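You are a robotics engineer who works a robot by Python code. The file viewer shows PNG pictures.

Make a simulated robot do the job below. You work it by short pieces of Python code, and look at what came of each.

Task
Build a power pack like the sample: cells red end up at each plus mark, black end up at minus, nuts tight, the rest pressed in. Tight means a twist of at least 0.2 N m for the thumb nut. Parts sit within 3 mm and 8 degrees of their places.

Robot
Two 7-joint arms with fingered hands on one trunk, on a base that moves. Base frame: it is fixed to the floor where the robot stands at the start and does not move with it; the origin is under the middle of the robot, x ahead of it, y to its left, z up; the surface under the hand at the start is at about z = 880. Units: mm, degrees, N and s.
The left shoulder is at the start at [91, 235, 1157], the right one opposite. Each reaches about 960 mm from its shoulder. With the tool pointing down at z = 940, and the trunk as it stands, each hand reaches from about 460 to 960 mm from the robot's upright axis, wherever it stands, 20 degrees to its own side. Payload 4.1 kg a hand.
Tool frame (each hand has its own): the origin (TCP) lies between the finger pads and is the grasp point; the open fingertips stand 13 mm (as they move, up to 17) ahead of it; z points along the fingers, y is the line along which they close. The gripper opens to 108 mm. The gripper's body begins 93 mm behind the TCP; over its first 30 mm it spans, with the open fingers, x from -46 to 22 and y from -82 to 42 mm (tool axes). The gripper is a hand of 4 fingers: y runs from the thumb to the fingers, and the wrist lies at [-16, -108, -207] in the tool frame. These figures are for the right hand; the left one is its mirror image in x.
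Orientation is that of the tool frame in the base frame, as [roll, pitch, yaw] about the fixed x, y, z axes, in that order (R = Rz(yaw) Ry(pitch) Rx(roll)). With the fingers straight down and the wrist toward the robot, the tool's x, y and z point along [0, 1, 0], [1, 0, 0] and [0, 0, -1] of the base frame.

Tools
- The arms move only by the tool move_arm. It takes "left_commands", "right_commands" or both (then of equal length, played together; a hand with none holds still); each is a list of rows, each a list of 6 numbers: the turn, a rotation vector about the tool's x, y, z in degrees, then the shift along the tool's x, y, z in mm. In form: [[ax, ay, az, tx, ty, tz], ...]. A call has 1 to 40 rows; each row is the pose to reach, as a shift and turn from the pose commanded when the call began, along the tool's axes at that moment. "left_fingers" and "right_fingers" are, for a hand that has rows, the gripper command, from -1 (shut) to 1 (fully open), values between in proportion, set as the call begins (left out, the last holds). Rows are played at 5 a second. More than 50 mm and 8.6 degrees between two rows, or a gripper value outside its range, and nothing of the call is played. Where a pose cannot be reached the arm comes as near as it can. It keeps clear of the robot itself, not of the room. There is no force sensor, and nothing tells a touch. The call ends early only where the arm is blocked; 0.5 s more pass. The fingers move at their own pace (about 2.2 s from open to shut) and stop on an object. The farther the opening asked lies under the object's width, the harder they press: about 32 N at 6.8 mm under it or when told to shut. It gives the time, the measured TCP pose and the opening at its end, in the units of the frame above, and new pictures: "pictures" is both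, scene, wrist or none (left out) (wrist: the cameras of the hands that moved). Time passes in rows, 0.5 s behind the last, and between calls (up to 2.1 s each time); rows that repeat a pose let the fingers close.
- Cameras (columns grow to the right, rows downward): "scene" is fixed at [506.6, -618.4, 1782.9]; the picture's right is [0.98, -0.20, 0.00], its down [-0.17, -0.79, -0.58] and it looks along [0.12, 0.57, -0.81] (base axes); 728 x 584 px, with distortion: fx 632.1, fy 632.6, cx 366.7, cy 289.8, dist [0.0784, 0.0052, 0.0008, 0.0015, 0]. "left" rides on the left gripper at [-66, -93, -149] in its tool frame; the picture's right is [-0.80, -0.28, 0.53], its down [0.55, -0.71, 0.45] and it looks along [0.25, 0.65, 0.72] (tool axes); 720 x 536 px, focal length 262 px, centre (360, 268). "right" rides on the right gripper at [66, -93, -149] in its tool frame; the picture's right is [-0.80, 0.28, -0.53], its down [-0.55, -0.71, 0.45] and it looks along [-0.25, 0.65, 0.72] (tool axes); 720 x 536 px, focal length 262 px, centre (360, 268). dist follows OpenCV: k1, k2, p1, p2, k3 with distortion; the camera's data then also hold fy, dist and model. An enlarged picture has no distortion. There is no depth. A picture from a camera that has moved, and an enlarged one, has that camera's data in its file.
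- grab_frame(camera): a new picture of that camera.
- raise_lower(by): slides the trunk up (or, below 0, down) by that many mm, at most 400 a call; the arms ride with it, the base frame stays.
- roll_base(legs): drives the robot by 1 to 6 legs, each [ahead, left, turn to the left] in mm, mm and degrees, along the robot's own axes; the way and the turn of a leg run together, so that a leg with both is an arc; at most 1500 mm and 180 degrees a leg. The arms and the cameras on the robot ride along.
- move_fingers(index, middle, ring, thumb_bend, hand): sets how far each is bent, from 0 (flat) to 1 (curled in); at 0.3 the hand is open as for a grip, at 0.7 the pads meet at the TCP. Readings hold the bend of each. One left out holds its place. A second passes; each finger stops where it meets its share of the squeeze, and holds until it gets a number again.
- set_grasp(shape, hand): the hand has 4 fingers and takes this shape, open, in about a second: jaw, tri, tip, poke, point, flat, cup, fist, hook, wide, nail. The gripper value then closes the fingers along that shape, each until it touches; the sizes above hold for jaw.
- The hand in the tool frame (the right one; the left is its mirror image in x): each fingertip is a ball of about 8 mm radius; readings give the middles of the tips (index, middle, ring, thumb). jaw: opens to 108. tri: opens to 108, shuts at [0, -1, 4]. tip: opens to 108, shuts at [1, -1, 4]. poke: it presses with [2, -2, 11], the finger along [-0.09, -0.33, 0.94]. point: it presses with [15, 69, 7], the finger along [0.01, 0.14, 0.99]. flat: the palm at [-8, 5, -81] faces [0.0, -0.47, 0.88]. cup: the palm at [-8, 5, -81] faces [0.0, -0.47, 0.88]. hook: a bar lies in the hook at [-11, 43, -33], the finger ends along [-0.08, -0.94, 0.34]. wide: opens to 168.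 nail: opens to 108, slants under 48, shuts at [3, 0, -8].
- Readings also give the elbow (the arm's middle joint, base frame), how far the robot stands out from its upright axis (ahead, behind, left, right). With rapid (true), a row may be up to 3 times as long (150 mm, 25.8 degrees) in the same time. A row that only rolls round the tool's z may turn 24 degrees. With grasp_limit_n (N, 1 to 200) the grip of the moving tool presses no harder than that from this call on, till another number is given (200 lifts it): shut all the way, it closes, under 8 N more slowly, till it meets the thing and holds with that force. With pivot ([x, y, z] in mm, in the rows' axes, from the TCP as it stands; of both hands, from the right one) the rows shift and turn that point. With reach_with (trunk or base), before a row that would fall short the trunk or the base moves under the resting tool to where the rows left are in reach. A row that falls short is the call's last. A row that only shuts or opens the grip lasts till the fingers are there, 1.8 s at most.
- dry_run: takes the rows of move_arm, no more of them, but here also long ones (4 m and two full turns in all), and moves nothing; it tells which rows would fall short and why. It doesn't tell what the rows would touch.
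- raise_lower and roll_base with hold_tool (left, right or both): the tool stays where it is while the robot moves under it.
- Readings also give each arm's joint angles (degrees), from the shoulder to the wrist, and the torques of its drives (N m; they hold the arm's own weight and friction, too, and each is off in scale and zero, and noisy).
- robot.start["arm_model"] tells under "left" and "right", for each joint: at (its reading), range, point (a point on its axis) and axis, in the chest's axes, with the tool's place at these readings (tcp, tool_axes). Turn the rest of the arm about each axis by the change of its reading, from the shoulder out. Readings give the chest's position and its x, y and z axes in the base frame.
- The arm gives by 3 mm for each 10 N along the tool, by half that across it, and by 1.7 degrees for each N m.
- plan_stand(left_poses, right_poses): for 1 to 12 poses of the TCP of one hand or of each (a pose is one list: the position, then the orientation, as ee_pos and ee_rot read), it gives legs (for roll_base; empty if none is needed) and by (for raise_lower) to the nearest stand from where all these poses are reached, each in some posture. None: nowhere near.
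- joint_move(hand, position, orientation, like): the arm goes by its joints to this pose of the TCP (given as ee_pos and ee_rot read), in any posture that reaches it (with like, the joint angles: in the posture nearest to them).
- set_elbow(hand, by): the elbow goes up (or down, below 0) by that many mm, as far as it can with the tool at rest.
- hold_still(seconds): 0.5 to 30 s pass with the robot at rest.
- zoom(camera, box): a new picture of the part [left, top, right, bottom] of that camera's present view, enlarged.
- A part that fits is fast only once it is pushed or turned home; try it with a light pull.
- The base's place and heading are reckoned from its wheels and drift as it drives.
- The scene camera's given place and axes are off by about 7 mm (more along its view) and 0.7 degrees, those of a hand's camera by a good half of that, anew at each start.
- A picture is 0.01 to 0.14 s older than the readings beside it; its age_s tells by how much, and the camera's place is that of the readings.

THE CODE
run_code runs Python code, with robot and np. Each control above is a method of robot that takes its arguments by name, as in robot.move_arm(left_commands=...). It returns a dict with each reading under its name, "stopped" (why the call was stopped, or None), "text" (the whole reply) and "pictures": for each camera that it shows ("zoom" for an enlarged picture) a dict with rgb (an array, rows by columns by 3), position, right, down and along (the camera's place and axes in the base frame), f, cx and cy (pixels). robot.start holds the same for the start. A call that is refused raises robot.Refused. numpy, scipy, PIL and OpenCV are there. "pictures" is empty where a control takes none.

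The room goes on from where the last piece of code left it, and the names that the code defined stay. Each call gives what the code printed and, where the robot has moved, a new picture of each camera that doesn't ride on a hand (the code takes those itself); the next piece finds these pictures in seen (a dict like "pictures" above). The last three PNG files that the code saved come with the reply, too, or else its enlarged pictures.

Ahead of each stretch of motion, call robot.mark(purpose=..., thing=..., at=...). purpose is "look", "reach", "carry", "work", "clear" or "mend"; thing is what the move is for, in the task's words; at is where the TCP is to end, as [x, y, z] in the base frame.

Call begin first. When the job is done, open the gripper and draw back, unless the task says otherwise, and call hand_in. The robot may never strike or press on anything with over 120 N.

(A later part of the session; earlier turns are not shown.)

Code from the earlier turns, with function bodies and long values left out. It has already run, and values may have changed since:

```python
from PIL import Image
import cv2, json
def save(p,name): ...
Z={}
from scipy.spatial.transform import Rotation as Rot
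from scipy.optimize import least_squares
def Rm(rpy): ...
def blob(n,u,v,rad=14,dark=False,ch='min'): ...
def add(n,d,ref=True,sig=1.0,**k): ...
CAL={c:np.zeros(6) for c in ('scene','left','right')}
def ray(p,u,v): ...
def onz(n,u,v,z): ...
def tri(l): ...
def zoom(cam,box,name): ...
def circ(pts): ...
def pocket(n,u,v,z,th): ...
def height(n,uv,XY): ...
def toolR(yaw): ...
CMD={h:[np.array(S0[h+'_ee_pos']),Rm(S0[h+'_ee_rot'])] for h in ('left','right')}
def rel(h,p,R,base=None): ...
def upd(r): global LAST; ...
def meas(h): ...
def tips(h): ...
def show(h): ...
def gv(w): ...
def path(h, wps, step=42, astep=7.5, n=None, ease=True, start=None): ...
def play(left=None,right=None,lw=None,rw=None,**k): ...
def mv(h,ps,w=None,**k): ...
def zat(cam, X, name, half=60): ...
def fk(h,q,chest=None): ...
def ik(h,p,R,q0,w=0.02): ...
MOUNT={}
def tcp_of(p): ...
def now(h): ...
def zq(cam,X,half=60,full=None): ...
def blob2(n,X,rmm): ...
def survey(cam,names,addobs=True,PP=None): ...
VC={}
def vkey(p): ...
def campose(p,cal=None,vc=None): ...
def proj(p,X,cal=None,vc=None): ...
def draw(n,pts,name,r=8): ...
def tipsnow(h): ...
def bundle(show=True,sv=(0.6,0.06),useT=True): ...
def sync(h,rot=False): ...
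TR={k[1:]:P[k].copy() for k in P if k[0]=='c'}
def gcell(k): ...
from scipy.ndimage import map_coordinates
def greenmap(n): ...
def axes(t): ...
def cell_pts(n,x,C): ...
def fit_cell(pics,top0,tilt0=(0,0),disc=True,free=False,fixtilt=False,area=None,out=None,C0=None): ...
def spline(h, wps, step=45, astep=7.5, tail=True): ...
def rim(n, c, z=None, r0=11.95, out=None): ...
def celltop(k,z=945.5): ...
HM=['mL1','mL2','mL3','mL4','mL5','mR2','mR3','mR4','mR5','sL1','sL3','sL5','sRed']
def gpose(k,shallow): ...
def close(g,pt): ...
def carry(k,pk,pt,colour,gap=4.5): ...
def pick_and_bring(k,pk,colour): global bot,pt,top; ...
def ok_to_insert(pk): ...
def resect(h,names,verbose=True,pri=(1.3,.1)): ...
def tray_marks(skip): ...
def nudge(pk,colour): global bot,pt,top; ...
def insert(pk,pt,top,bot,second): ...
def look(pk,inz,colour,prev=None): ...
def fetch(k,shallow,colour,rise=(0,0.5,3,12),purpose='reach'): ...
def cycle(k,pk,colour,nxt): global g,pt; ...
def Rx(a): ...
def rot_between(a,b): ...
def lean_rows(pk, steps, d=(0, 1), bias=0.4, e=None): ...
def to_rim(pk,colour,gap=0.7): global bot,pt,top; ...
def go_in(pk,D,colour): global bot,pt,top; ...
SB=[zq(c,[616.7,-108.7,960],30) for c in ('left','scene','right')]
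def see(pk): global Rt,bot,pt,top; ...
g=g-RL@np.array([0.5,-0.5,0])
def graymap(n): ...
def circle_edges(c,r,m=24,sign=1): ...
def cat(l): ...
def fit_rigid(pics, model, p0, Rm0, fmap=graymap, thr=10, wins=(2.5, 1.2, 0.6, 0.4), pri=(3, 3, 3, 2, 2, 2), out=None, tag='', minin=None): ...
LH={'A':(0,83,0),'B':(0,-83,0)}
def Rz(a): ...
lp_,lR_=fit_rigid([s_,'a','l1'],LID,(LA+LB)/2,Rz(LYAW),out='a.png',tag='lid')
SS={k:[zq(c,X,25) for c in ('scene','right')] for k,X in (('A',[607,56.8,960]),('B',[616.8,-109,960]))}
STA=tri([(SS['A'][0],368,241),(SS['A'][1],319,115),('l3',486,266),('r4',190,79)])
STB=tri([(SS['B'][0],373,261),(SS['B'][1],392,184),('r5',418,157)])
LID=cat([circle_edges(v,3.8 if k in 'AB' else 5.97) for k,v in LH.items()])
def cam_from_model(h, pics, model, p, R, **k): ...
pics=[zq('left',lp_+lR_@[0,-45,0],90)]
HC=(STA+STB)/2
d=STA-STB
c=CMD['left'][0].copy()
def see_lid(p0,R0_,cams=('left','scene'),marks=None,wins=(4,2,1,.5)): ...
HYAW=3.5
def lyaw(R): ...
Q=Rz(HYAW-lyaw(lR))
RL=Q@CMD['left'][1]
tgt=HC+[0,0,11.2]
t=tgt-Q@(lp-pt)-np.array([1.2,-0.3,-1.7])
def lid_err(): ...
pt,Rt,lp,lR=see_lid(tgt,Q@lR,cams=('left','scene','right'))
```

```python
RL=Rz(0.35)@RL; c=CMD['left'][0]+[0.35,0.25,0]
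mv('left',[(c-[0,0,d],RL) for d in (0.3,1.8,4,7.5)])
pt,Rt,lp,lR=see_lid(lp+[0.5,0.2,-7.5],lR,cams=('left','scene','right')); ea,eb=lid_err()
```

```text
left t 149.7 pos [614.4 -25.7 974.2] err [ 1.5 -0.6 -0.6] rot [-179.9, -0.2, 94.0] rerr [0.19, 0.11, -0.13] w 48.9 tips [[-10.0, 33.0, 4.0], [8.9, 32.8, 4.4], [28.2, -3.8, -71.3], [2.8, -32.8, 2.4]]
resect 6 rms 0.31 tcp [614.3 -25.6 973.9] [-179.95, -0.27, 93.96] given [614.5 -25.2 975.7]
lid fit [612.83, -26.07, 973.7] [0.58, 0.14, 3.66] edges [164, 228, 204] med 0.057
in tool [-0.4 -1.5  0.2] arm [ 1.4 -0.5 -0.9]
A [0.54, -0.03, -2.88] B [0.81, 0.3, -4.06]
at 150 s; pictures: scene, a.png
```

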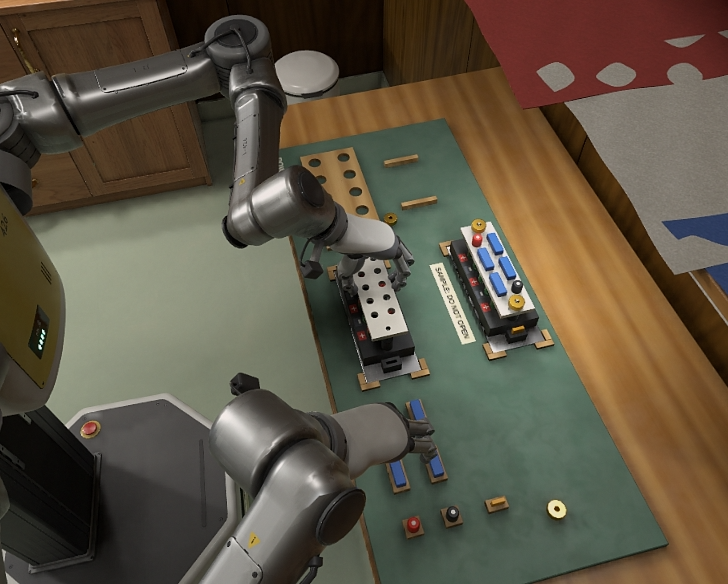

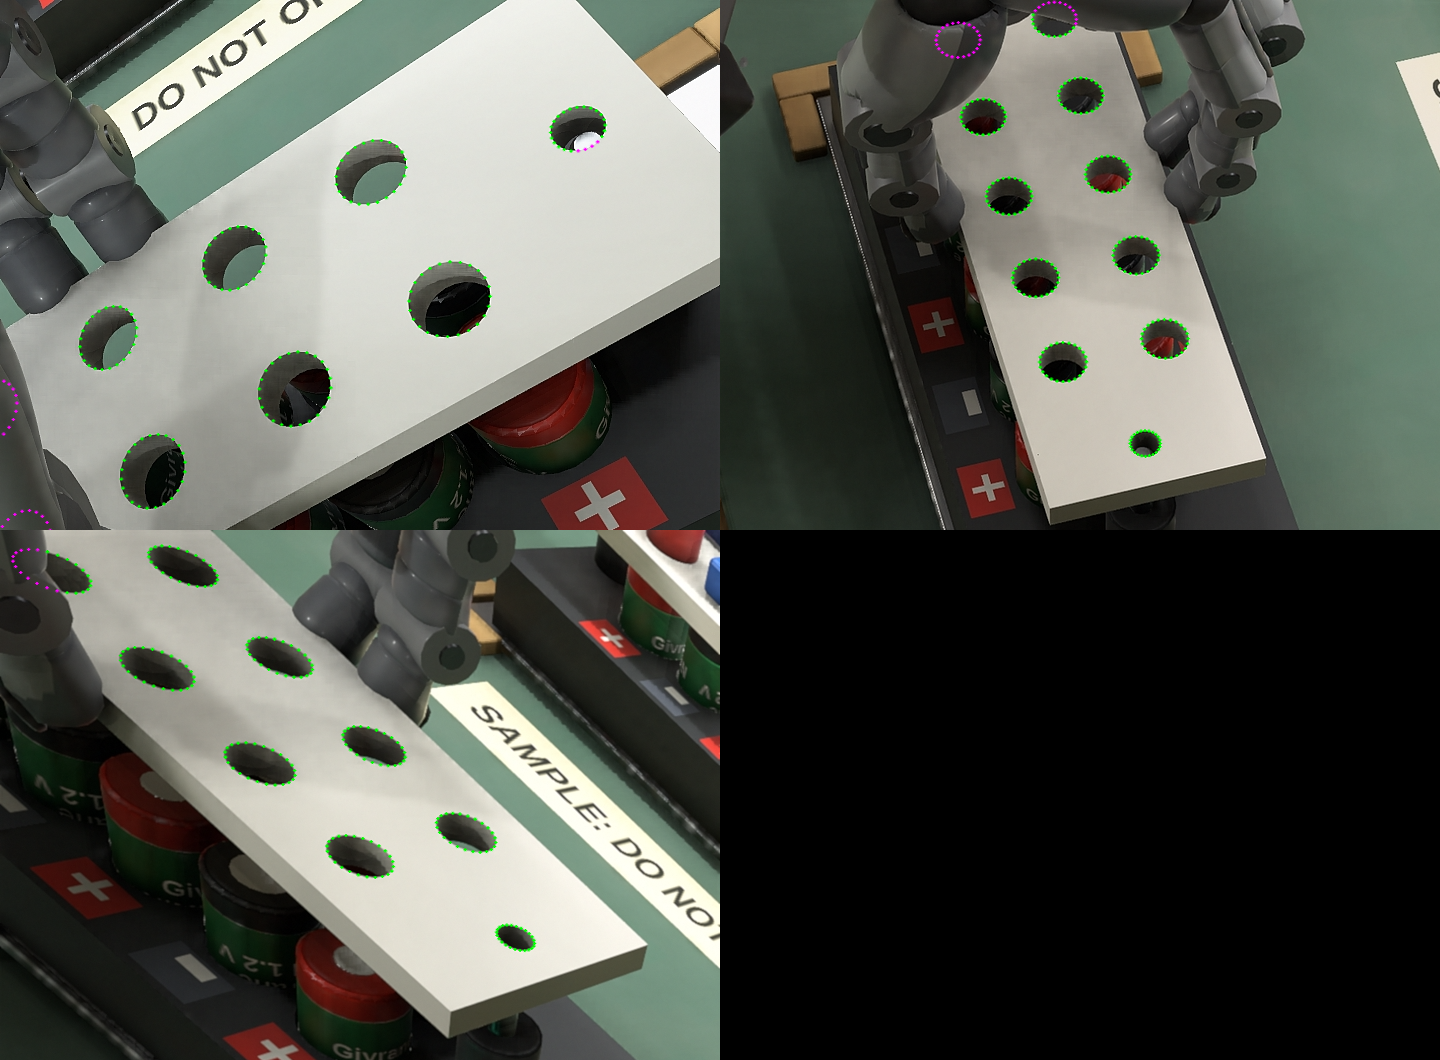

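```python
c=CMD['left'][0]+[-0.6,-0.1,0]
mv('left',[(c-[0,0,d],RL) for d in (2,6,11,16,19.5,21)])
pt,Rt,lp,lR=see_lid(lp+[-0.6,0,-20],lR,cams=('left','scene','right')); ea,eb=lid_err()
SL=[zq(c,[812,-60,953],60) for c in ('scene','right')]
print('sample lid corners',tri([('b',199,67),('r2',143,103),('l2',138,360)]),tri([('b',352,396),('r2',547,381),('l2',536,75)]))
```

```text
left t 151.4 pos [613.  -24.4 955.5] err [0.7 0.8 1.7] rot [-179.9, -0.2, 94.0] rerr [0.19, 0.11, -0.13] w 48.9 tips [[-10.0, 33.0, 4.0], [8.9, 32.8, 4.4], [28.2, -3.8, -71.3], [2.8, -32.8, 2.4]]
resect 6 rms 0.27 tcp [613.1 -25.1 953.4] [-179.97, -0.14, 93.96] given [613.6 -24.9 954.9]
lid fit [611.7, -25.58, 953.19] [0.4, 0.12, 3.68] edges [162, 222, 203] med 0.061
in tool [-0.4 -1.4  0.2] arm [ 0.8  0.1 -0.4]
A [-0.61, 0.44, -23.66] B [-0.28, 0.76, -24.3]
sample lid corners [787.9  79.6 953.9] [ 799.6 -109.1  952.4]
at 151 s; pictures: scene, a.png
```

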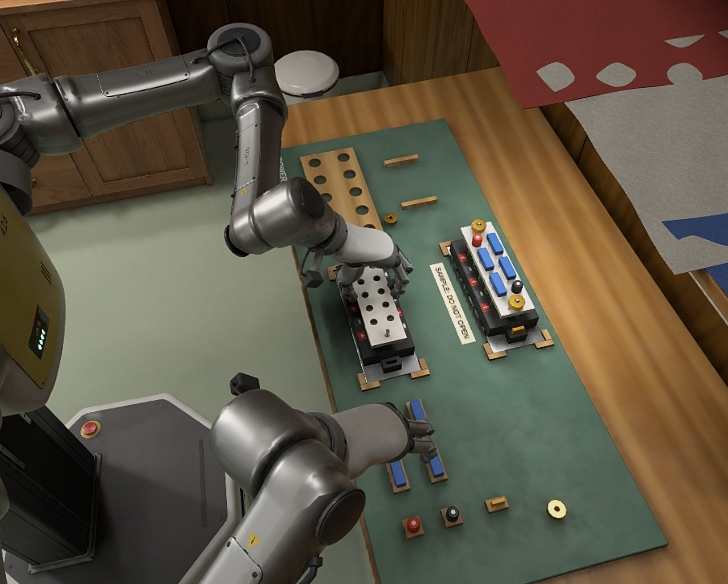

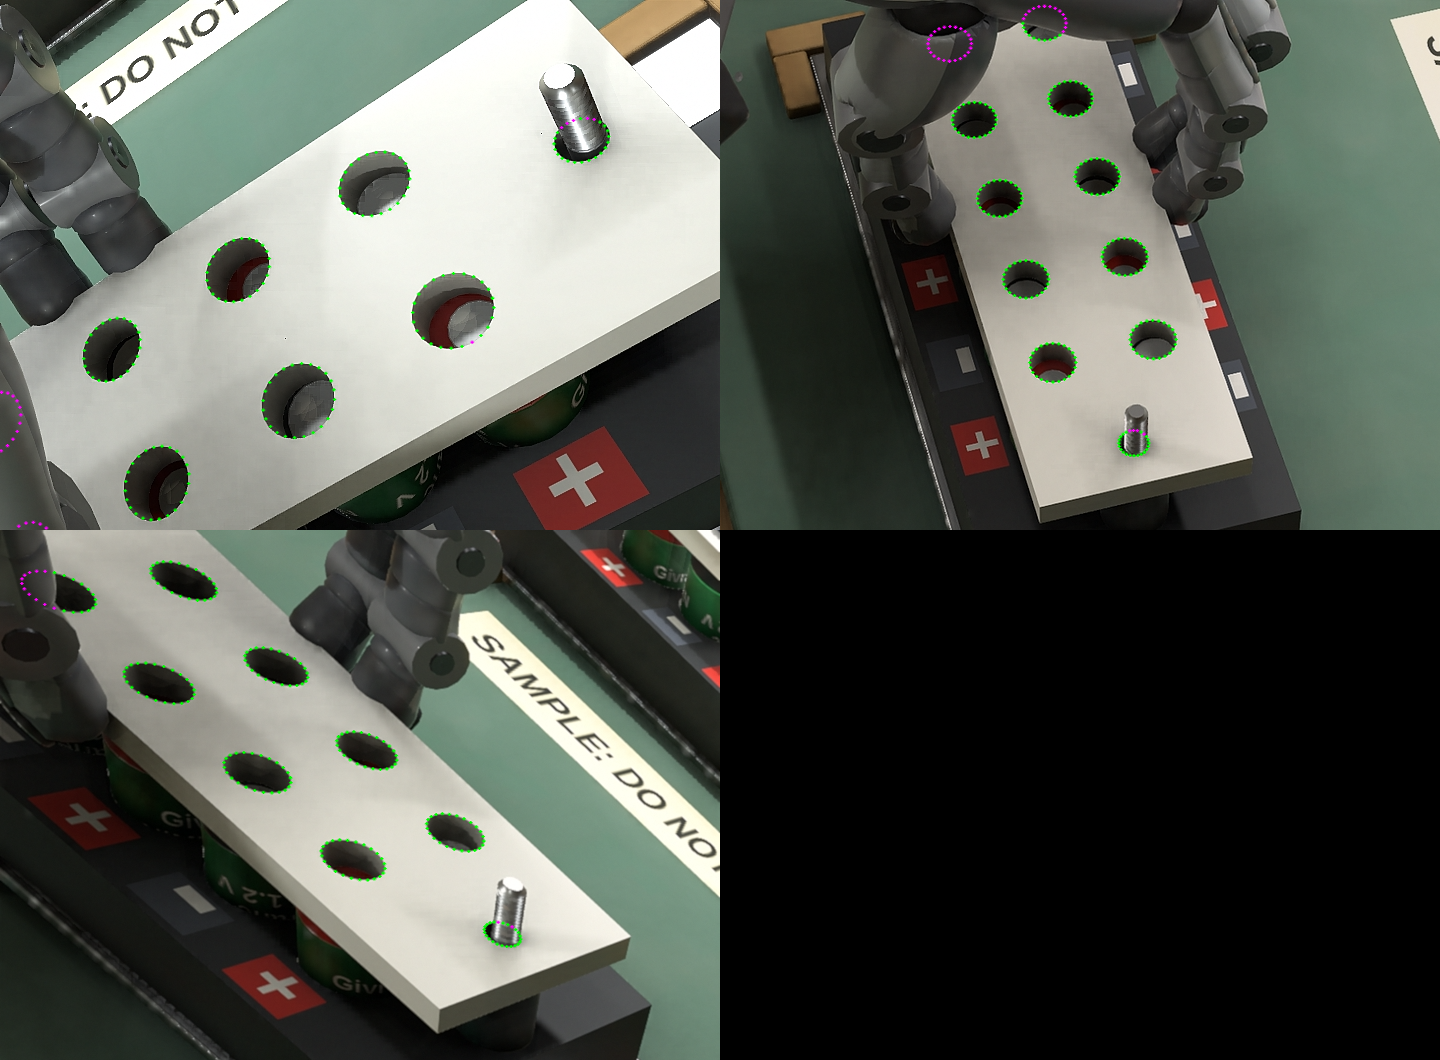

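```python
N=[zq('scene',[684.5,171.4,900],22),zq('scene',[788,-394,900],22),zq('scene',[827,-96,960],22),zq('right',[827,-96,960],22),zq('left',[827,-96,960],25),zq('left',[817,70,960],25)]
N=[n for n in N if n]; ims=[cv2.resize(Z[n]['rgb'][:530,:720],(540,398),interpolation=cv2.INTER_AREA) for n in N]; ims+=[np.zeros_like(ims[0])]*(6-len(ims))
Image.fromarray(np.vstack([np.hstack(ims[:3]),np.hstack(ims[3:])])).save('a.png')
```

```text
at 151 s; pictures: a.png
```

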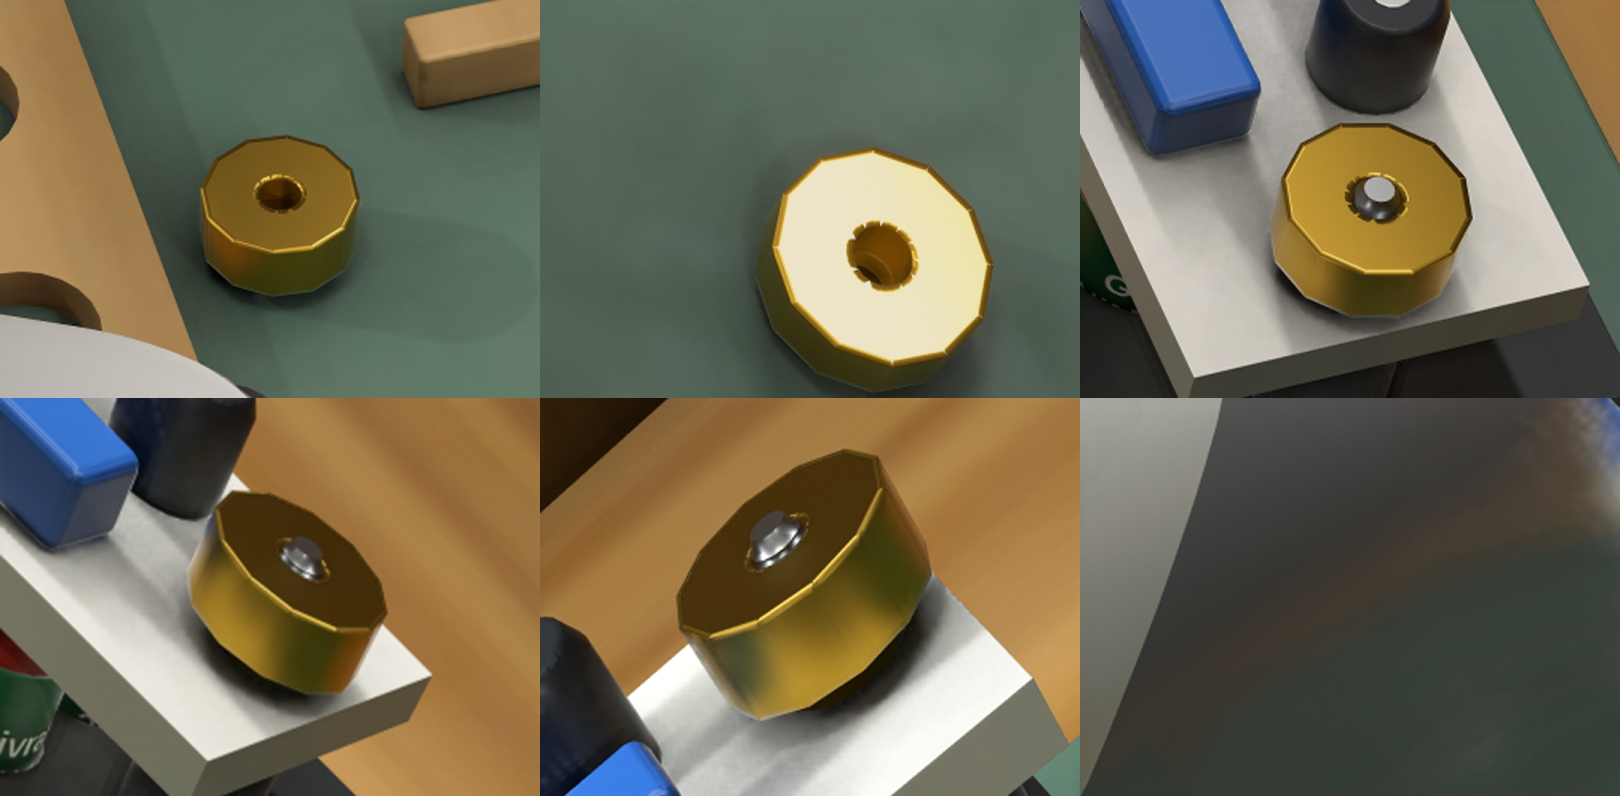

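```python
def n3(i,u,v): return (N[i],(u-540*(i%3))*720/540,(v-398*(i//3))*530/398)
N1=tri([n3(0,279,192),('l1',371,137)]); print('nut1',N1)
print('sample nut top',tri([n3(2,1376,198),n3(3,304,558),n3(4,777,542)]),'stud',tri([n3(2,1379,189),n3(3,304,548),n3(4,769,526)]))
RN=toolR(-75); g=np.r_[N1[:2],906.7-5.0+3.7]-RN@np.array([0.5,-0.8,0])
robot.mark(purpose='reach',thing='thumb nut',at=g.tolist())
c=CMD['left'][0].copy(); Rc=CMD['left'][1]; pre=[(c+[0,0,d],Rc) for d in (0,0.5,4,16)]; sv=CMD['left']; CMD['left']=list(pre[-1]); t=g-[0.8,0.6,-0.7]+[0,0,2.5]
ps=spline('left',[([c[0],c[1],995],Rc),([660,110,990],toolR(-50)),([t[0],t[1],950],RN),(t+[0,0,12],RN)],tail=False,astep=8.2); CMD['left']=sv
rows=pre+ps+[(t+[0,0,3],RN),(t,RN)]
print(len(rows),robot.dry_run(left_commands=[rel('left',*q) for q in rows])['text'].split('\n')[0])
mv('left',rows,w=62)
save(robot.grab_frame(camera='left')['pictures']['left'],'l.png'); save(Z[zq('scene',g,40)],'b.png')
```

```text
nut1 [684.4 171.4 906.7]
sample nut top [827.3 -96.3 967.1] stud [827.2 -96.1 968.6]
18 every row is in reach
left t 156.3 pos [684.5 170.  907.3] err [ 1.2  0.1 -1.3] rot [-180.0, 0.0, 15.4] rerr [0.0, 0.0, 0.4] w 62.6 tips [[-9.7, 38.9, 4.4], [8.7, 39.4, 4.0], [26.7, -7.4, -59.6], [3.9, -39.0, 2.5]]
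at 156 s; pictures: scene, l.png, b.png
```

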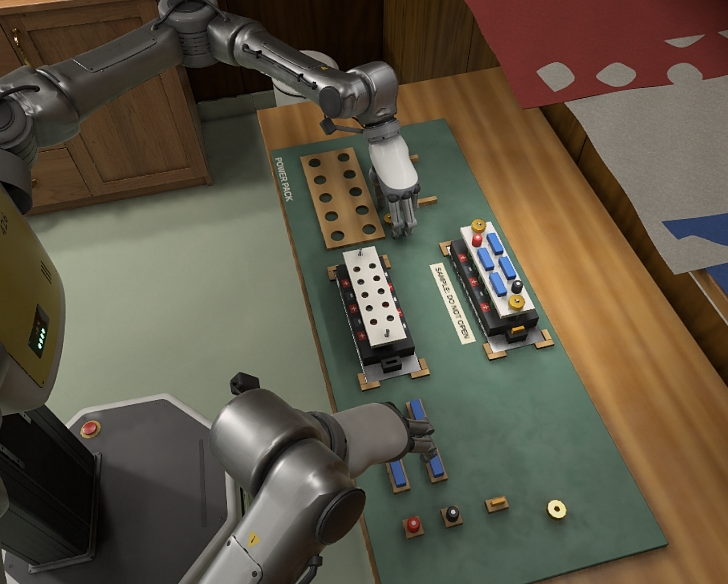

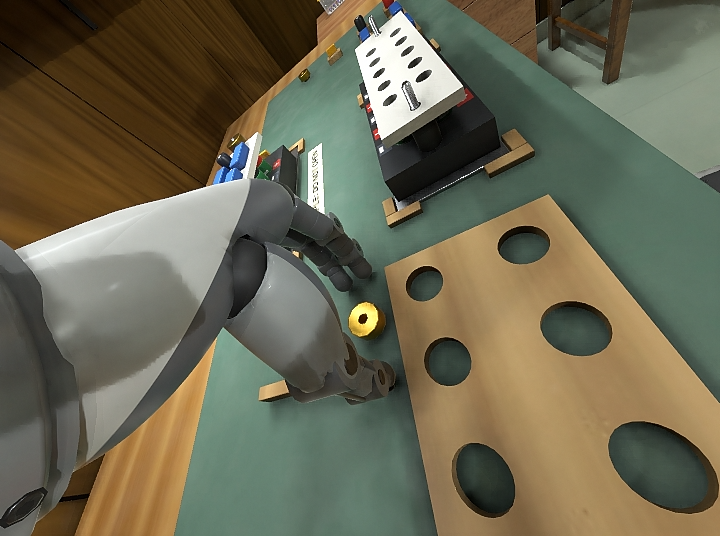

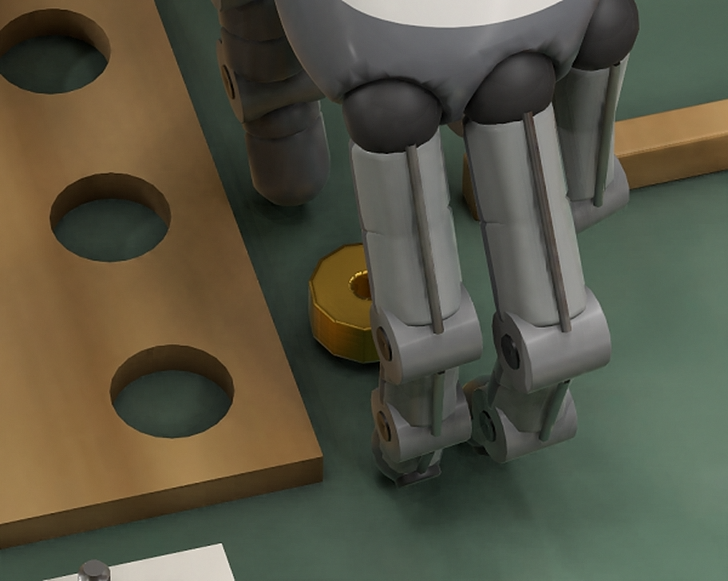

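```python
def set_pose(p,o,Rc):
    R0_=np.array([p['right'],p['down'],p['along']]).T; u,_,vt=np.linalg.svd(R0_); R0_=u@vt
    VC[vkey(p)]=np.r_[R0_.T@(o-p['position']),np.degrees(Rot.from_matrix(R0_.T@Rc).as_rotvec())]-CAL[p['cam']]
def hand_of(p):
    h=p['cam']; o,Rc=campose(p); c=CAL[h]; t,M=MOUNT[h]
    Rt=Rc@(M@Rot.from_rotvec(np.radians(c[3:])).as_matrix()).T; return o-Rt@(t+M@c[:3]),Rt
def resect_model(h,pics,model,p,R,rp=0.15,**k):
    pics=[n for n in pics if n]; P0=Z[pics[0]]; VC[vkey(P0)]=np.zeros(6); o,Rc=campose(P0); pt,_=hand_of(P0)
    M=[(p+model[0]@R.T)-pt,model[1]@R.T,model[2]@R.T]
    p1,R1_=fit_rigid(pics,M,pt,np.eye(3),pri=(2,2,2,rp,rp,rp),**k)
    set_pose(P0,pt+R1_.T@(o-p1),R1_.T@Rc); pt,Rt=hand_of(P0)
    print(h,'tcp',pt,np.round(Rot.from_matrix(Rt).as_euler('xyz',degrees=True),2).tolist(),'given',tcp_of(P0)[0],'arm',pt-CMD[h][0]); return pt,Rt
resect('right',HM+['sBlk'])
lp,lR=fit_rigid([zq('scene',lp,75),zq('right',lp+[0,-40,0],80),zq('right',lp+[0,40,0],70)],LID,lp,lR,tag='lid'); lid_err()
TH={}
for k in ('R5','R4','R3','L5','L4','L3'):
    z=899.8+0.005*(TR[k][1]-150); n=zq('scene',np.r_[TR[k][:2],z],40); s=rim(n,TR[k],z=z,r0=12.6); TH[k]=np.r_[s[0][:2],z,s[0][2]]; print(k,TH[k].round(2).tolist(),s[1:],TR[k])
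def world_lid(): return [lp+LID[0]@lR.T,LID[1]@lR.T,LID[2]@lR.T]
TRAY=cat([circle_edges(v[:3],v[3],36) for v in TH.values()])
pt,Rt=resect_model('left',[zq('left',lp+[0,30,0],60),zq('left',(TH['R5'][:3]+TH['R4'][:3])/2,90),zq('left',(TH['L5'][:3]+TH['L4'][:3])/2,100)],cat([world_lid(),TRAY]),np.zeros(3),np.eye(3),out='a.png',thr=6)
n=zq('left',N1,40); im=Z[n]['rgb'].copy()
for r_ in (3.5,12.4):
    for q in proj(Z[n],circle_edges(N1,r_,36)[0]): cv2.circle(im,tuple(np.round(q).astype(int)),1,(255,0,255),-1)
Image.fromarray(im).save('b.png'); print(pt-g)
```

```text
resect 10 rms 0.13 tcp [ 543.3 -330.1 1050.4] [-179.98, 0.08, 105.22] given [ 542.9 -330.  1050.9]
lid fit [611.45, -25.59, 953.19] [0.38, 0.16, 3.58] edges [283, 212, 200] med 0.048
A [-0.72, 0.43, -23.68] B [-0.68, 0.74, -24.28]
R5 [640.43, 157.15, 899.83, 12.72] (np.int64(72), np.float64(0.034082154551989596)) [640.6 156.5 935.4]
R4 [637.3, 207.3, 900.08, 12.73] (np.int64(72), np.float64(0.03716205845130638)) [637.4 206.6 935.8]
R3 [634.07, 257.31, 900.33, 12.72] (np.int64(72), np.float64(0.03318780702226931)) [634.3 256.7 935.9]
L5 [580.36, 153.52, 899.81, 12.73] (np.int64(72), np.float64(0.030020399920186236)) [580.5 152.8 935.7]
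L4 [577.21, 203.66, 900.06, 12.73] (np.int64(72), np.float64(0.03164943174715695)) [577.4 202.9 935.7]
L3 [574.01, 253.71, 900.31, 12.73] (np.int64(72), np.float64(0.03504877052716271)) [574.2 253.  936.1]
 fit [689.24, 170.83, 905.66] [-0.01, -0.43, 0.06] edges [277, 76, 73] med 0.137
left tcp [684.5 170.1 906.6] [-179.89, 0.31, 15.27] given [686.9 170.5 906.1] arm [ 1.1  0.2 -2. ]
[ 0.3 -0.4  1.2]
at 156 s; pictures: a.png, b.png
```

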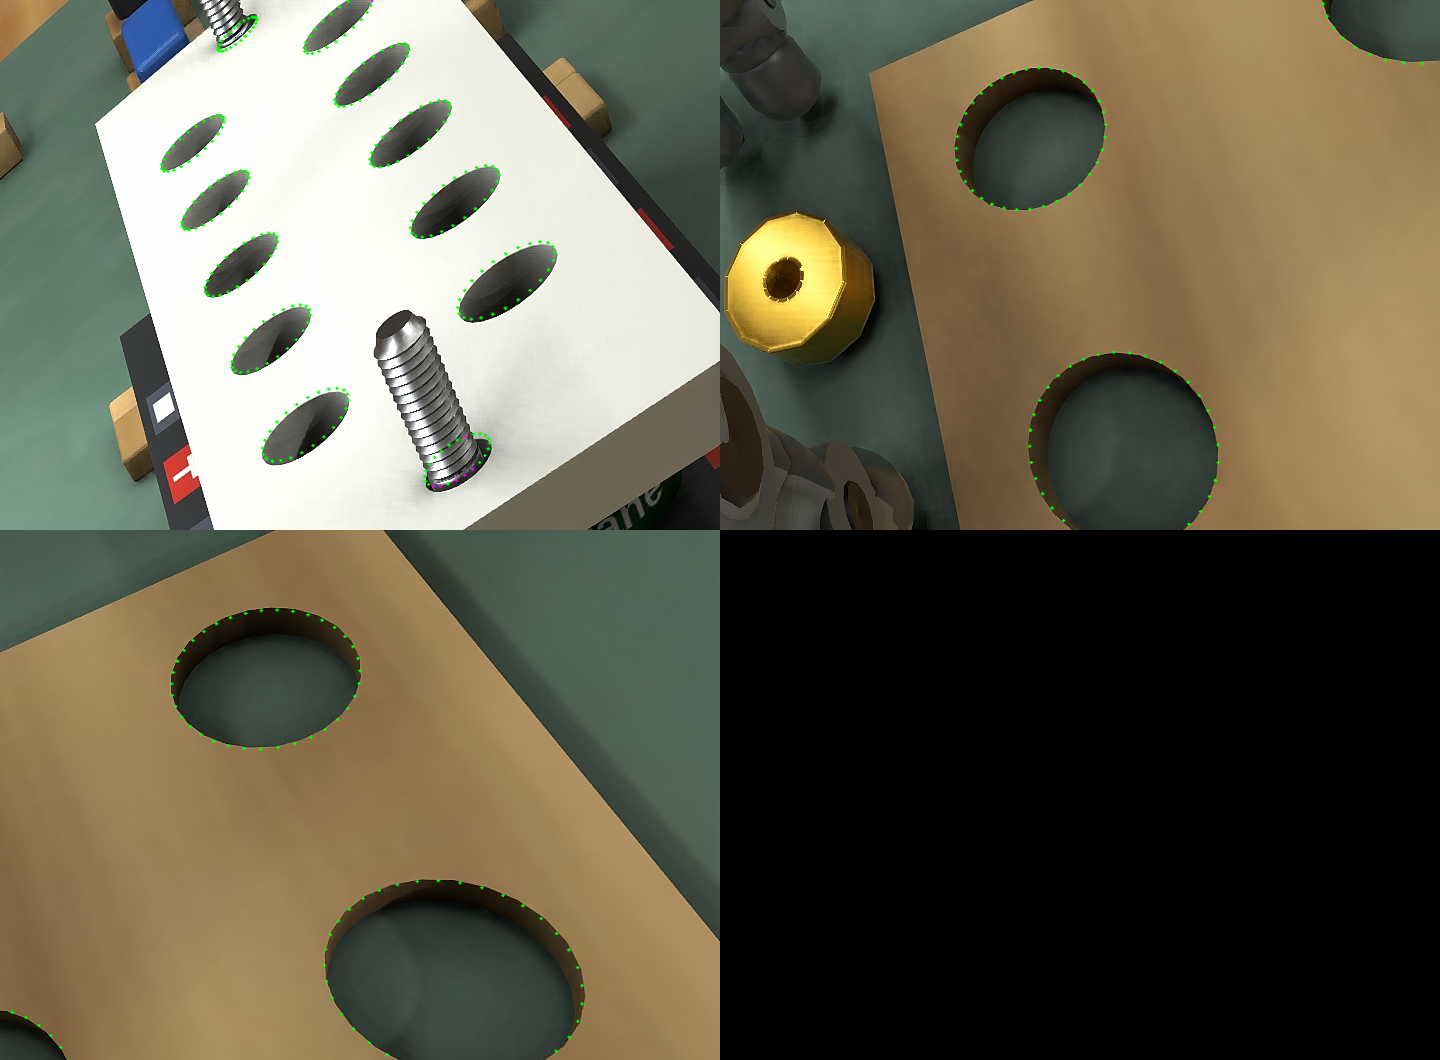

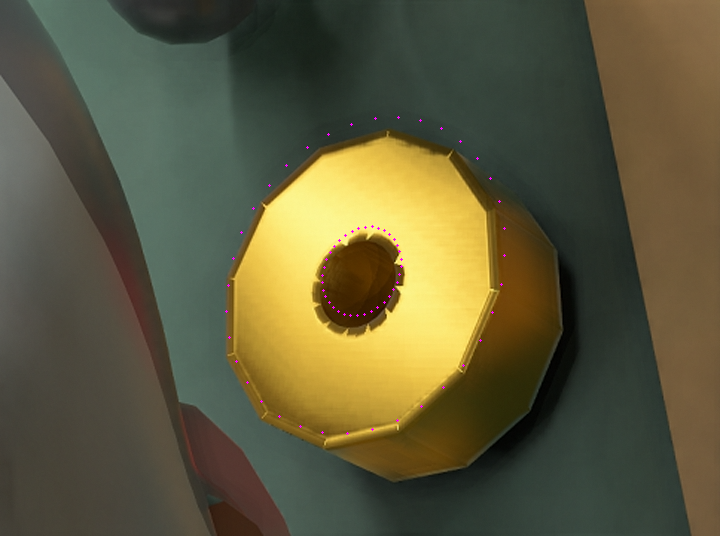

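```python
for k in TH:
    z=900.4+0.005*(TR[k][1]-150); n=zq('scene',np.r_[TR[k][:2],z],40); s=rim(n,TR[k],z=z,r0=12.6); TH[k]=np.r_[s[0][:2],z,s[0][2]]
TRAY=cat([circle_edges(v[:3],v[3],36) for v in TH.values()])
pt,Rt=resect_model('left',[zq('left',lp+[0,30,0],60),zq('left',(TH['R5'][:3]+TH['R4'][:3])/2,90),zq('left',(TH['L5'][:3]+TH['L4'][:3])/2,100)],cat([world_lid(),TRAY]),np.zeros(3),np.eye(3),thr=6)
n=zq('left',N1,40); N1b=tri([n3(0,279,192),(n,358,284)]); print('nut',N1b,'in tool',Rt.T@(N1b-pt))
nA=zq('left',STA,25); im=Z[nA]['rgb'].copy()
for q in proj(Z[nA],circle_edges(STA,1.9,24)[0]): cv2.circle(im,tuple(np.round(q).astype(int)),1,(255,0,255),-1)
Image.fromarray(im).save('a.png')
g=N1b+[0,0,-1.2]-Rt@np.array([0.3,-0.8,0]); print(g-pt)
c=CMD['left'][0]+(g-pt)*[0.8,0.8,1.0]
mv('left',[(c,RN)]*7,w=0,grasp_limit_n=16)
save(Z[zq('left',N1,40)],'b.png')
```

```text
fit [689.29, 171.43, 905.31] [-0.15, -0.37, 0.02] edges [271, 75, 76] med 0.074
left tcp [684.4 169.5 906.9] [-179.77, 0.21, 15.31] given [686.9 170.5 906.1] arm [ 1.1 -0.4 -1.7]
nut [685.  172.1 906.2] in tool [ 1.3 -2.4  0.7]
[ 0.5  1.8 -1.9]
left t 158.1 pos [685.2 171.4 906.7] err [1.4 0.1 0. ] rot [179.9, -0.1, 15.4] rerr [-0.07, -0.12, 0.4] w 18.8 tips [[-10.3, 14.0, 5.1], [9.3, 15.0, 5.1], [26.7, -7.4, -59.6], [0.8, -21.0, 3.4]]
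at 158 s; pictures: scene, a.png, b.png
```

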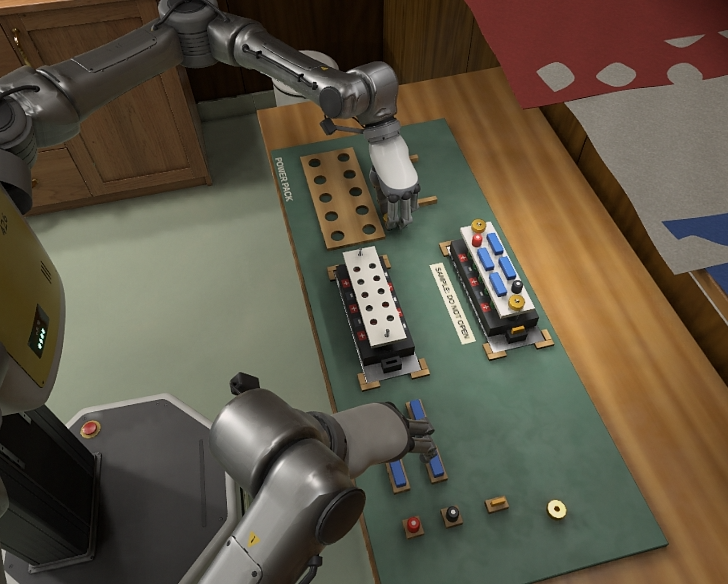

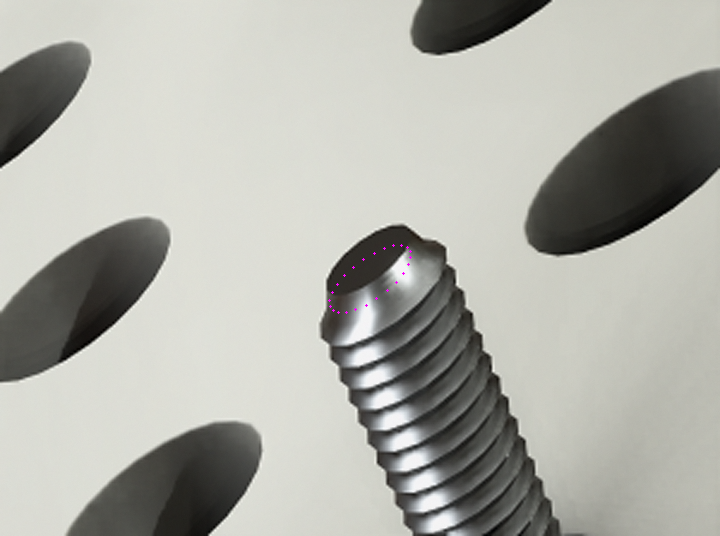

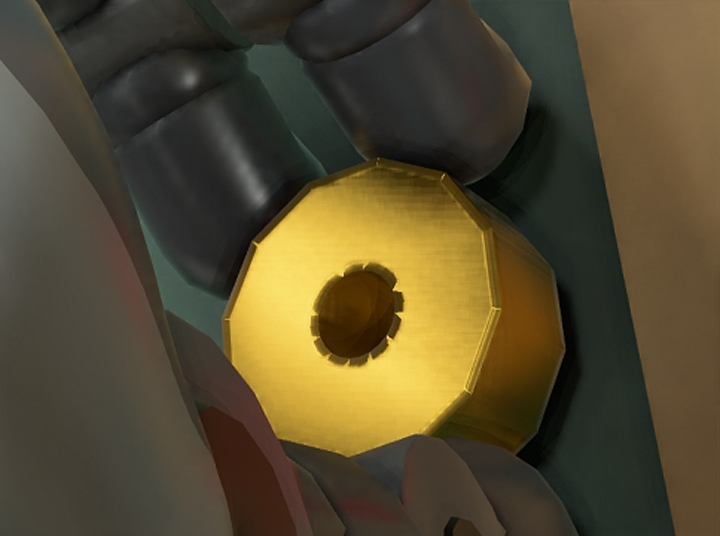

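```python
STA2=tri([(SS['A'][0],368,241),(SS['A'][1],319,115),(nA,369,260)]); print(STA2.round(2).tolist())
RA=toolR(8); nin=np.array([0.3,-1.9,-1.0]); t=STA2+[0,0,17.5]-RA@nin-[1.2,-0.3,-1.5]
robot.mark(purpose='carry',thing='thumb nut',at=(t-[0,0,6]).tolist())
c=CMD['left'][0].copy(); pre=[(c+[0,0,3],RN),(c+[0,0,16],RN)]; sv=CMD['left']; CMD['left']=list(pre[-1])
ps=spline('left',[([c[0]-8,c[1]-10,985],toolR(-55)),(t+[3,4,22],toolR(2)),(t+[0,0,9],RA)],tail=False,astep=8.2); CMD['left']=sv
mv('left',pre+ps+[(t+[0,0,2],RA),(t,RA)])
def loc(h,extra=True):
    pics=[zq(h,lp+lR@[0,y,0],70) for y in (35,-35)]
    return resect_model(h,pics,LID,lp,lR,rp=0.08,thr=8)
pt,Rt=loc('left'); resect('right',HM+['sBlk'])
NA=[zq(c,pt+Rt@nin-[0,0,8],28) for c in ('left','scene','right')]
Image.fromarray(np.vstack([np.hstack([Z[n]['rgb'][:530,:720] for n in NA[:2]]),np.hstack([Z[NA[2]]['rgb'][:530,:720]]*2)])).save('a.png')
```

```text
[606.69, 56.63, 969.87]
left t 161.8 pos [608.   56.4 986.8] err [ 0.6 -0.5 -1.1] rot [179.8, -0.2, 97.9] rerr [0.23, -0.17, -0.1] w 14.5 tips [[-10.3, 10.7, 4.2], [9.7, 13.9, 4.0], [27.2, -4.8, -70.8], [1.1, -19.4, 2.6]]
 fit [608.98, 55.47, 986.79] [-0.12, -0.11, -0.15] edges [148, 137] med 0.061
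left tcp [607.9  55.6 986. ] [-180.0, -0.45, 97.88] given [608.4  55.6 986.4] arm [ 0.5 -1.3 -1.9]
resect 9 rms 0.14 tcp [ 543.  -330.6 1050.3] [179.98, 0.05, 105.23] given [ 542.7 -330.4 1050.8]
at 162 s; pictures: scene, a.png
```

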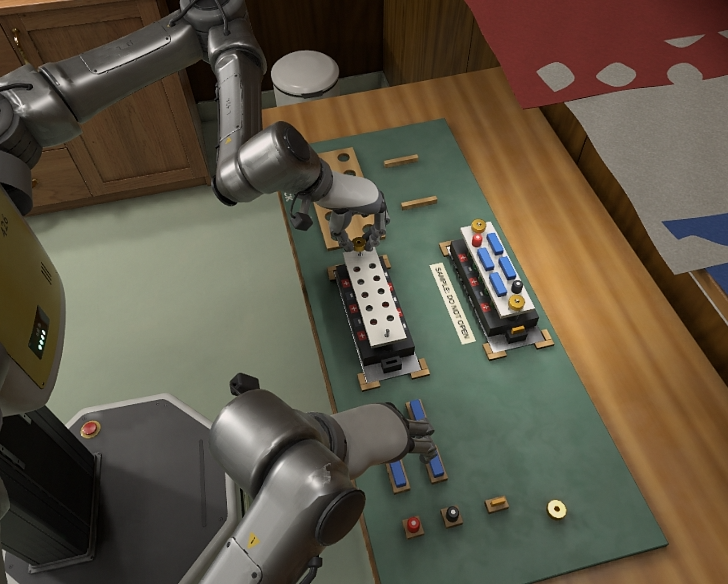

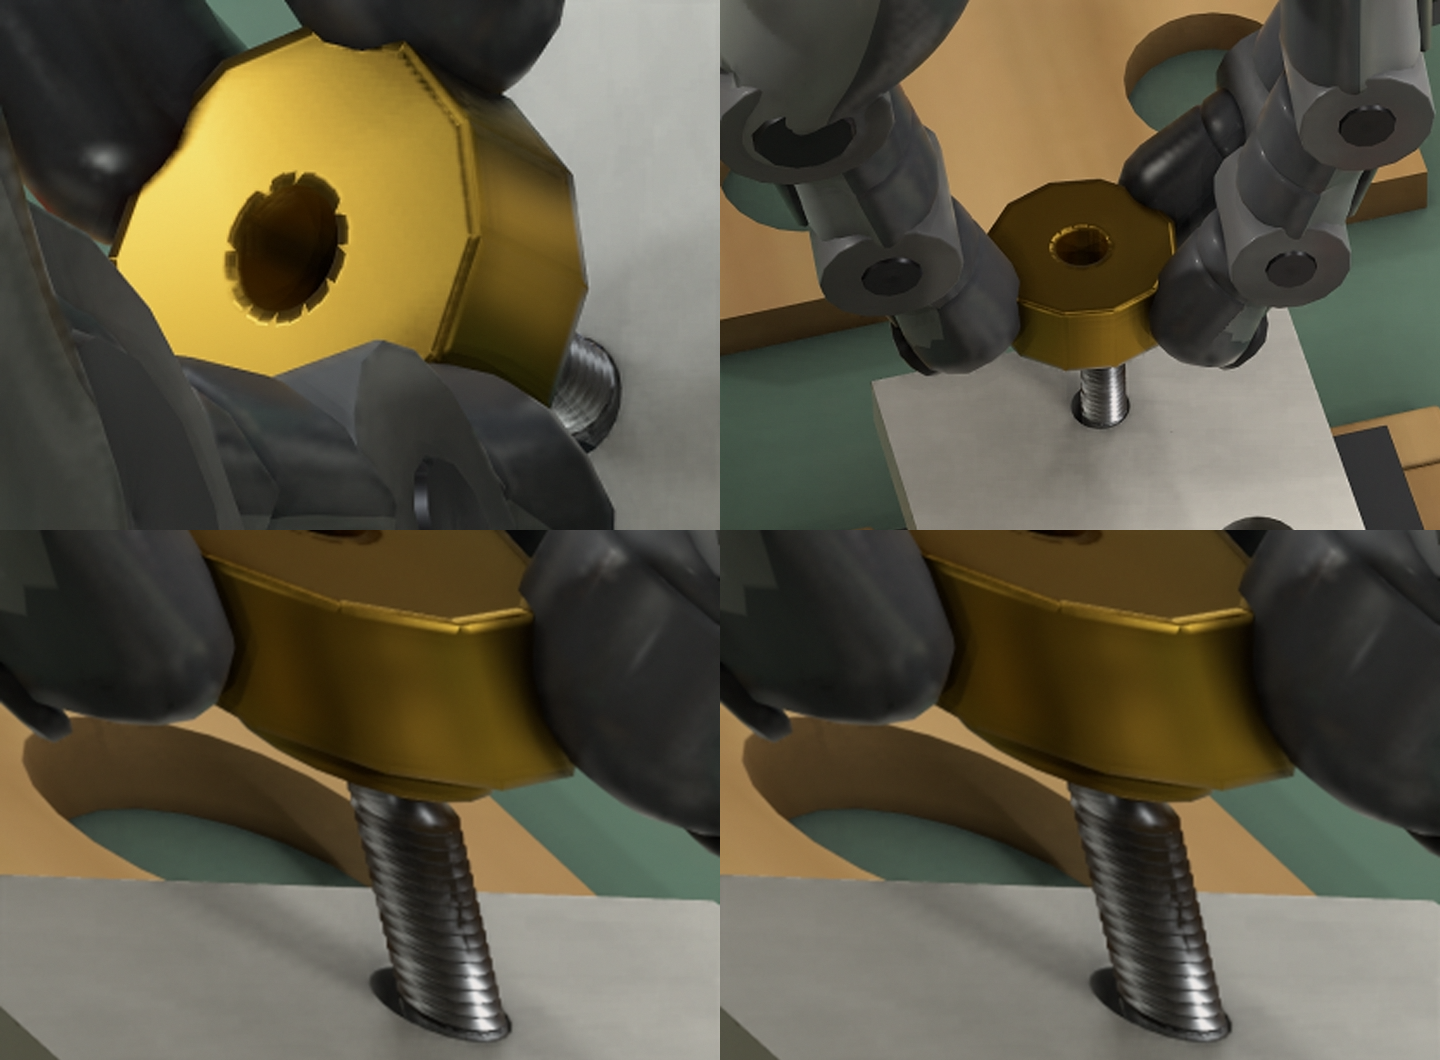

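```python
def colmap(n):
    p=Z[n]
    if 'cm' not in p: p['cm']=cv2.GaussianBlur(p['rgb'].astype(np.float32),(0,0),1.3)
    return p['cm']
def seg_edges(a,b,m,inward):
    a,b=np.array(a,float),np.array(b,float); f=(np.arange(m)+.5)/m*.8+.1; t=(b-a)/np.linalg.norm(b-a)
    return a+f[:,None]*(b-a),np.tile(inward,(m,1)),np.tile(t,(m,1))
def fit_any(pics,modelf,p0,Rm0,mask,wins=(1.5,.8,.5,.35),pri=(3,3,3,5,5,10),thr=6,out=None,tag='',quiet=False):
    # modelf(camera place in the object frame) gives the edges seen; mask(colour) must hold on the inner side
    x=np.zeros(6)
    def pose(y): return p0+y[:3],Rot.from_rotvec(np.radians(y[3:])).as_matrix()@Rm0
    for win in wins:
        p,R=pose(x); ob=[]
        for n in pics:
            o,Rc=campose(Z[n]); M,Nn,Tg=modelf(R.T@(o-p))
            X=p+M@R.T; u=proj(Z[n],X); nn=proj(Z[n],X+.3*Nn@R.T)-u; tg=proj(Z[n],X+.3*Tg@R.T)-u
            nr=np.c_[-tg[:,1],tg[:,0]]; nr/=np.linalg.norm(nr,axis=1)[:,None]+1e-9; nr*=np.where((nr*nn).sum(1)<0,-1,1)[:,None]
            sc=np.mean(Z[n]['f']/((X-o)@Rc[:,2])); k=win*sc+1; h=max(int(round(.12*sc*2)),2); pad=max(int(.7*sc*2),h+2)
            s=np.arange(-int(k)*2-pad,int(k)*2+pad+1)*.5; q=u[:,None]+s[None,:,None]*nr[:,None]
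            pr=np.stack([map_coordinates(colmap(n)[...,c],[q[...,1],q[...,0]],order=1,cval=np.nan) for c in range(3)],-1)
            i=np.arange(pad,len(s)-pad); gr=np.linalg.norm(pr[:,i+h]-pr[:,i-h],axis=-1); ss=s[i]
            sco=np.nan_to_num(gr*np.exp(-(ss/k)**2/1.0))*mask(np.nan_to_num(pr[:,i+pad]))
            j=sco.argmax(1); ok=(sco.max(1)>thr)&(j>0)&(j<len(i)-1)
            ob.append((n,ok,u+ss[j][:,None]*nr,nr,sc,M))
        def f(y):
            p,R=pose(y); r=[y/np.array(pri,float)]
            for n,ok,tg,nr,sc,M in ob: r.append(((proj(Z[n],p+M[ok]@R.T)-tg[ok])*nr[ok]).sum(1)/sc/0.2)
            return np.concatenate(r)
        s=least_squares(f,x,loss='cauchy',f_scale=max(win*1.5,0.7),x_scale='jac'); x=s.x
    p,R=pose(x); score=float(np.sum(np.exp(-s.fun[6:]**2/.8)))
    if not quiet: print(tag,'fit',np.round(p,2).tolist(),np.round(Rot.from_matrix(R).as_euler('xyz',degrees=True),2).tolist(),'edges',[int(o[1].sum()) for o in ob],'med',round(float(np.median(np.abs(s.fun[6:])))*.2,3),'score',round(score))
    if out:
        ims=[]
        for n,ok,tg,nr,sc,M in ob:
            im=Z[n]['rgb'].copy()
            for a_,k in zip(proj(Z[n],p+M@R.T),ok):
                if np.all(np.abs(a_)<5000): cv2.circle(im,tuple(np.round(a_*8).astype(int)),14,(0,255,0) if k else (255,0,255),-1,cv2.LINE_AA,3)
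            ims.append(cv2.resize(im[:530,:720],(540,398),interpolation=cv2.INTER_AREA))
        Image.fromarray(np.hstack(ims)).save(out)
    return p,R,score
NR=12.45
def nut_model(o):
    E=[]; V=[np.array([np.cos(a),np.sin(a),0]) for a in np.radians(np.arange(13)*30.)]
    for a,b in zip(V,V[1:]):
        m=(a+b)/np.linalg.norm(a+b)
        if m@o<NR*.966-1: E.append(seg_edges(a*(NR-.15)-[0,0,.15],b*(NR-.15)-[0,0,.15],5,-m))
        elif m@o>0.25*np.linalg.norm(o[:2]):
            E.append(seg_edges(a*(NR-.15)-[0,0,9.85],b*(NR-.15)-[0,0,9.85],5,np.array([0,0,1.])))
            E.append(seg_edges(a*(NR-.25)-[0,0,.25],b*(NR-.25)-[0,0,.25],3,-m))
    E.append(circle_edges([0,0,0],3.85,16))
    return cat(E)
def brass(c): return (c[...,0]>1.55*c[...,2]+3)|((c[...,0]>200)&(c[...,0]>c[...,2]+20))
def fit_nut(pics,p0,R0_=None,out='a.png',scan=True,pri=(2,2,2,4,4,10)):
    R0_=np.eye(3) if R0_ is None else R0_
    best=max((fit_any(pics,nut_model,p0,R0_@Rz(a),brass,quiet=True,pri=pri) for a in ((0,7.5,15,22.5) if scan else (0,))),key=lambda t:t[2])
    return fit_any(pics,nut_model,best[0],best[1],brass,out=out,tag='nut',pri=pri)[:2]
X=tri([(NA[0],287,248),(NA[1],360,246)]); print(X)
NA=[zq(c,X-[0,0,5],hf) for c,hf in (('left',34),('scene',20),('right',30))]
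npos,nR=fit_nut(NA,X); print('in tool',Rt.T@(npos-pt),'foot-stud',npos+nR@[0,0,-14]-STA2,npos+nR@[0,0,-14]-STA)
```

```text
[604.2  55.6 988.3]
Traceback (most recent call last):
  File "code73", line 60, in <module>
    npos,nR=fit_nut(NA,X); print('in tool',Rt.T@(npos-pt),'foot-stud',npos+nR@[0,0,-14]-STA2,npos+nR@[0,0,-14]-STA)
            ~~~~~~~^^^^^^
  File "code73", line 56, in fit_nut
    best=max((fit_any(pics,nut_model,p0,R0_@Rz(a),brass,quiet=True,pri=pri) for a in ((0,7.5,15,22.5) if scan else (0,))),key=lambda t:t[2])
  File "code73", line 56, in <genexpr>
    best=max((fit_any(pics,nut_model,p0,R0_@Rz(a),brass,quiet=True,pri=pri) for a in ((0,7.5,15,22.5) if scan else (0,))),key=lambda t:t[2])
              ~~~~~~~^^^^^^^^^^^^^^^^^^^^^^^^^^^^^^^^^^^^^^^^^^^^^^^^^^^^^^
  File "code73", line 16, in fit_any
    o,Rc=campose(Z[n]); M,Nn,Tg=modelf(R.T@(o-p))
                 ~^^^
KeyError: None
at 162 s; pictures: 1547_zoom.png, 1549_zoom.png
```

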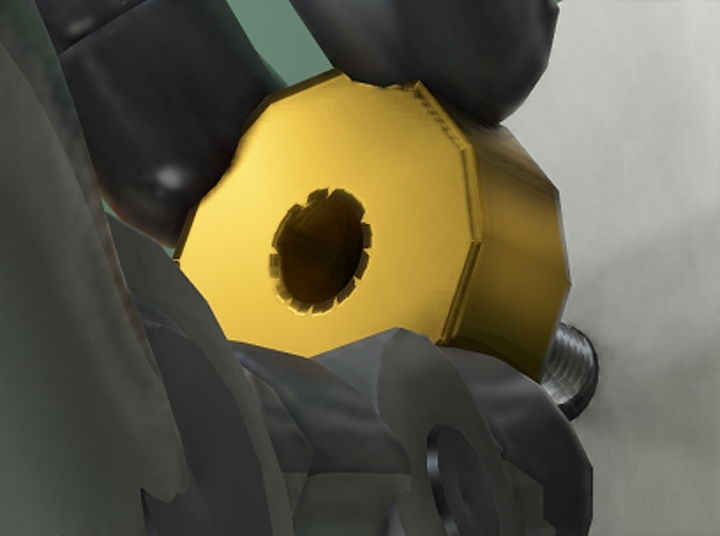

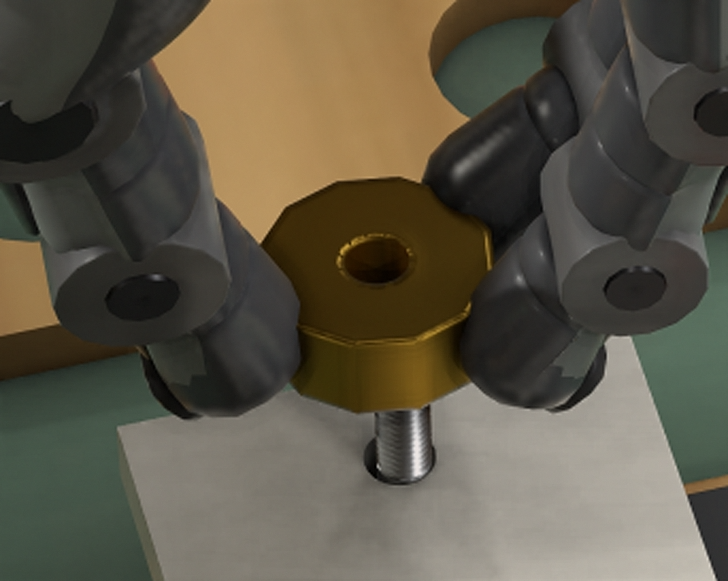

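```python
NA=[NA[0],NA[1],zq('right',X-[0,0,13],30)]; NA=[n for n in NA if n]
npos,nR=fit_nut(NA,X); print('in tool',Rt.T@(npos-pt),'foot-stud',npos+nR@[0,0,-14]-STA2,npos+nR@[0,0,-14]-STA)
npos2,nR2=fit_nut(NA[:2],X,out=None); print(npos2+nR2@[0,0,-14]-STA2)
```

```text
nut fit [604.26, 55.71, 987.9] [-2.57, 2.67, 9.93] edges [51, 66, 33] med 0.088 score 103
in tool [ 0.6 -3.6 -1.9] foot-stud [-3.  -1.6  4.1] [-3.2 -2.1  4.5]
nut fit [604.15, 55.36, 988.42] [-3.76, 3.88, 8.73] edges [58, 65] med 0.065 score 85
[-3.3 -2.3  4.6]
at 162 s; pictures: a.png
```

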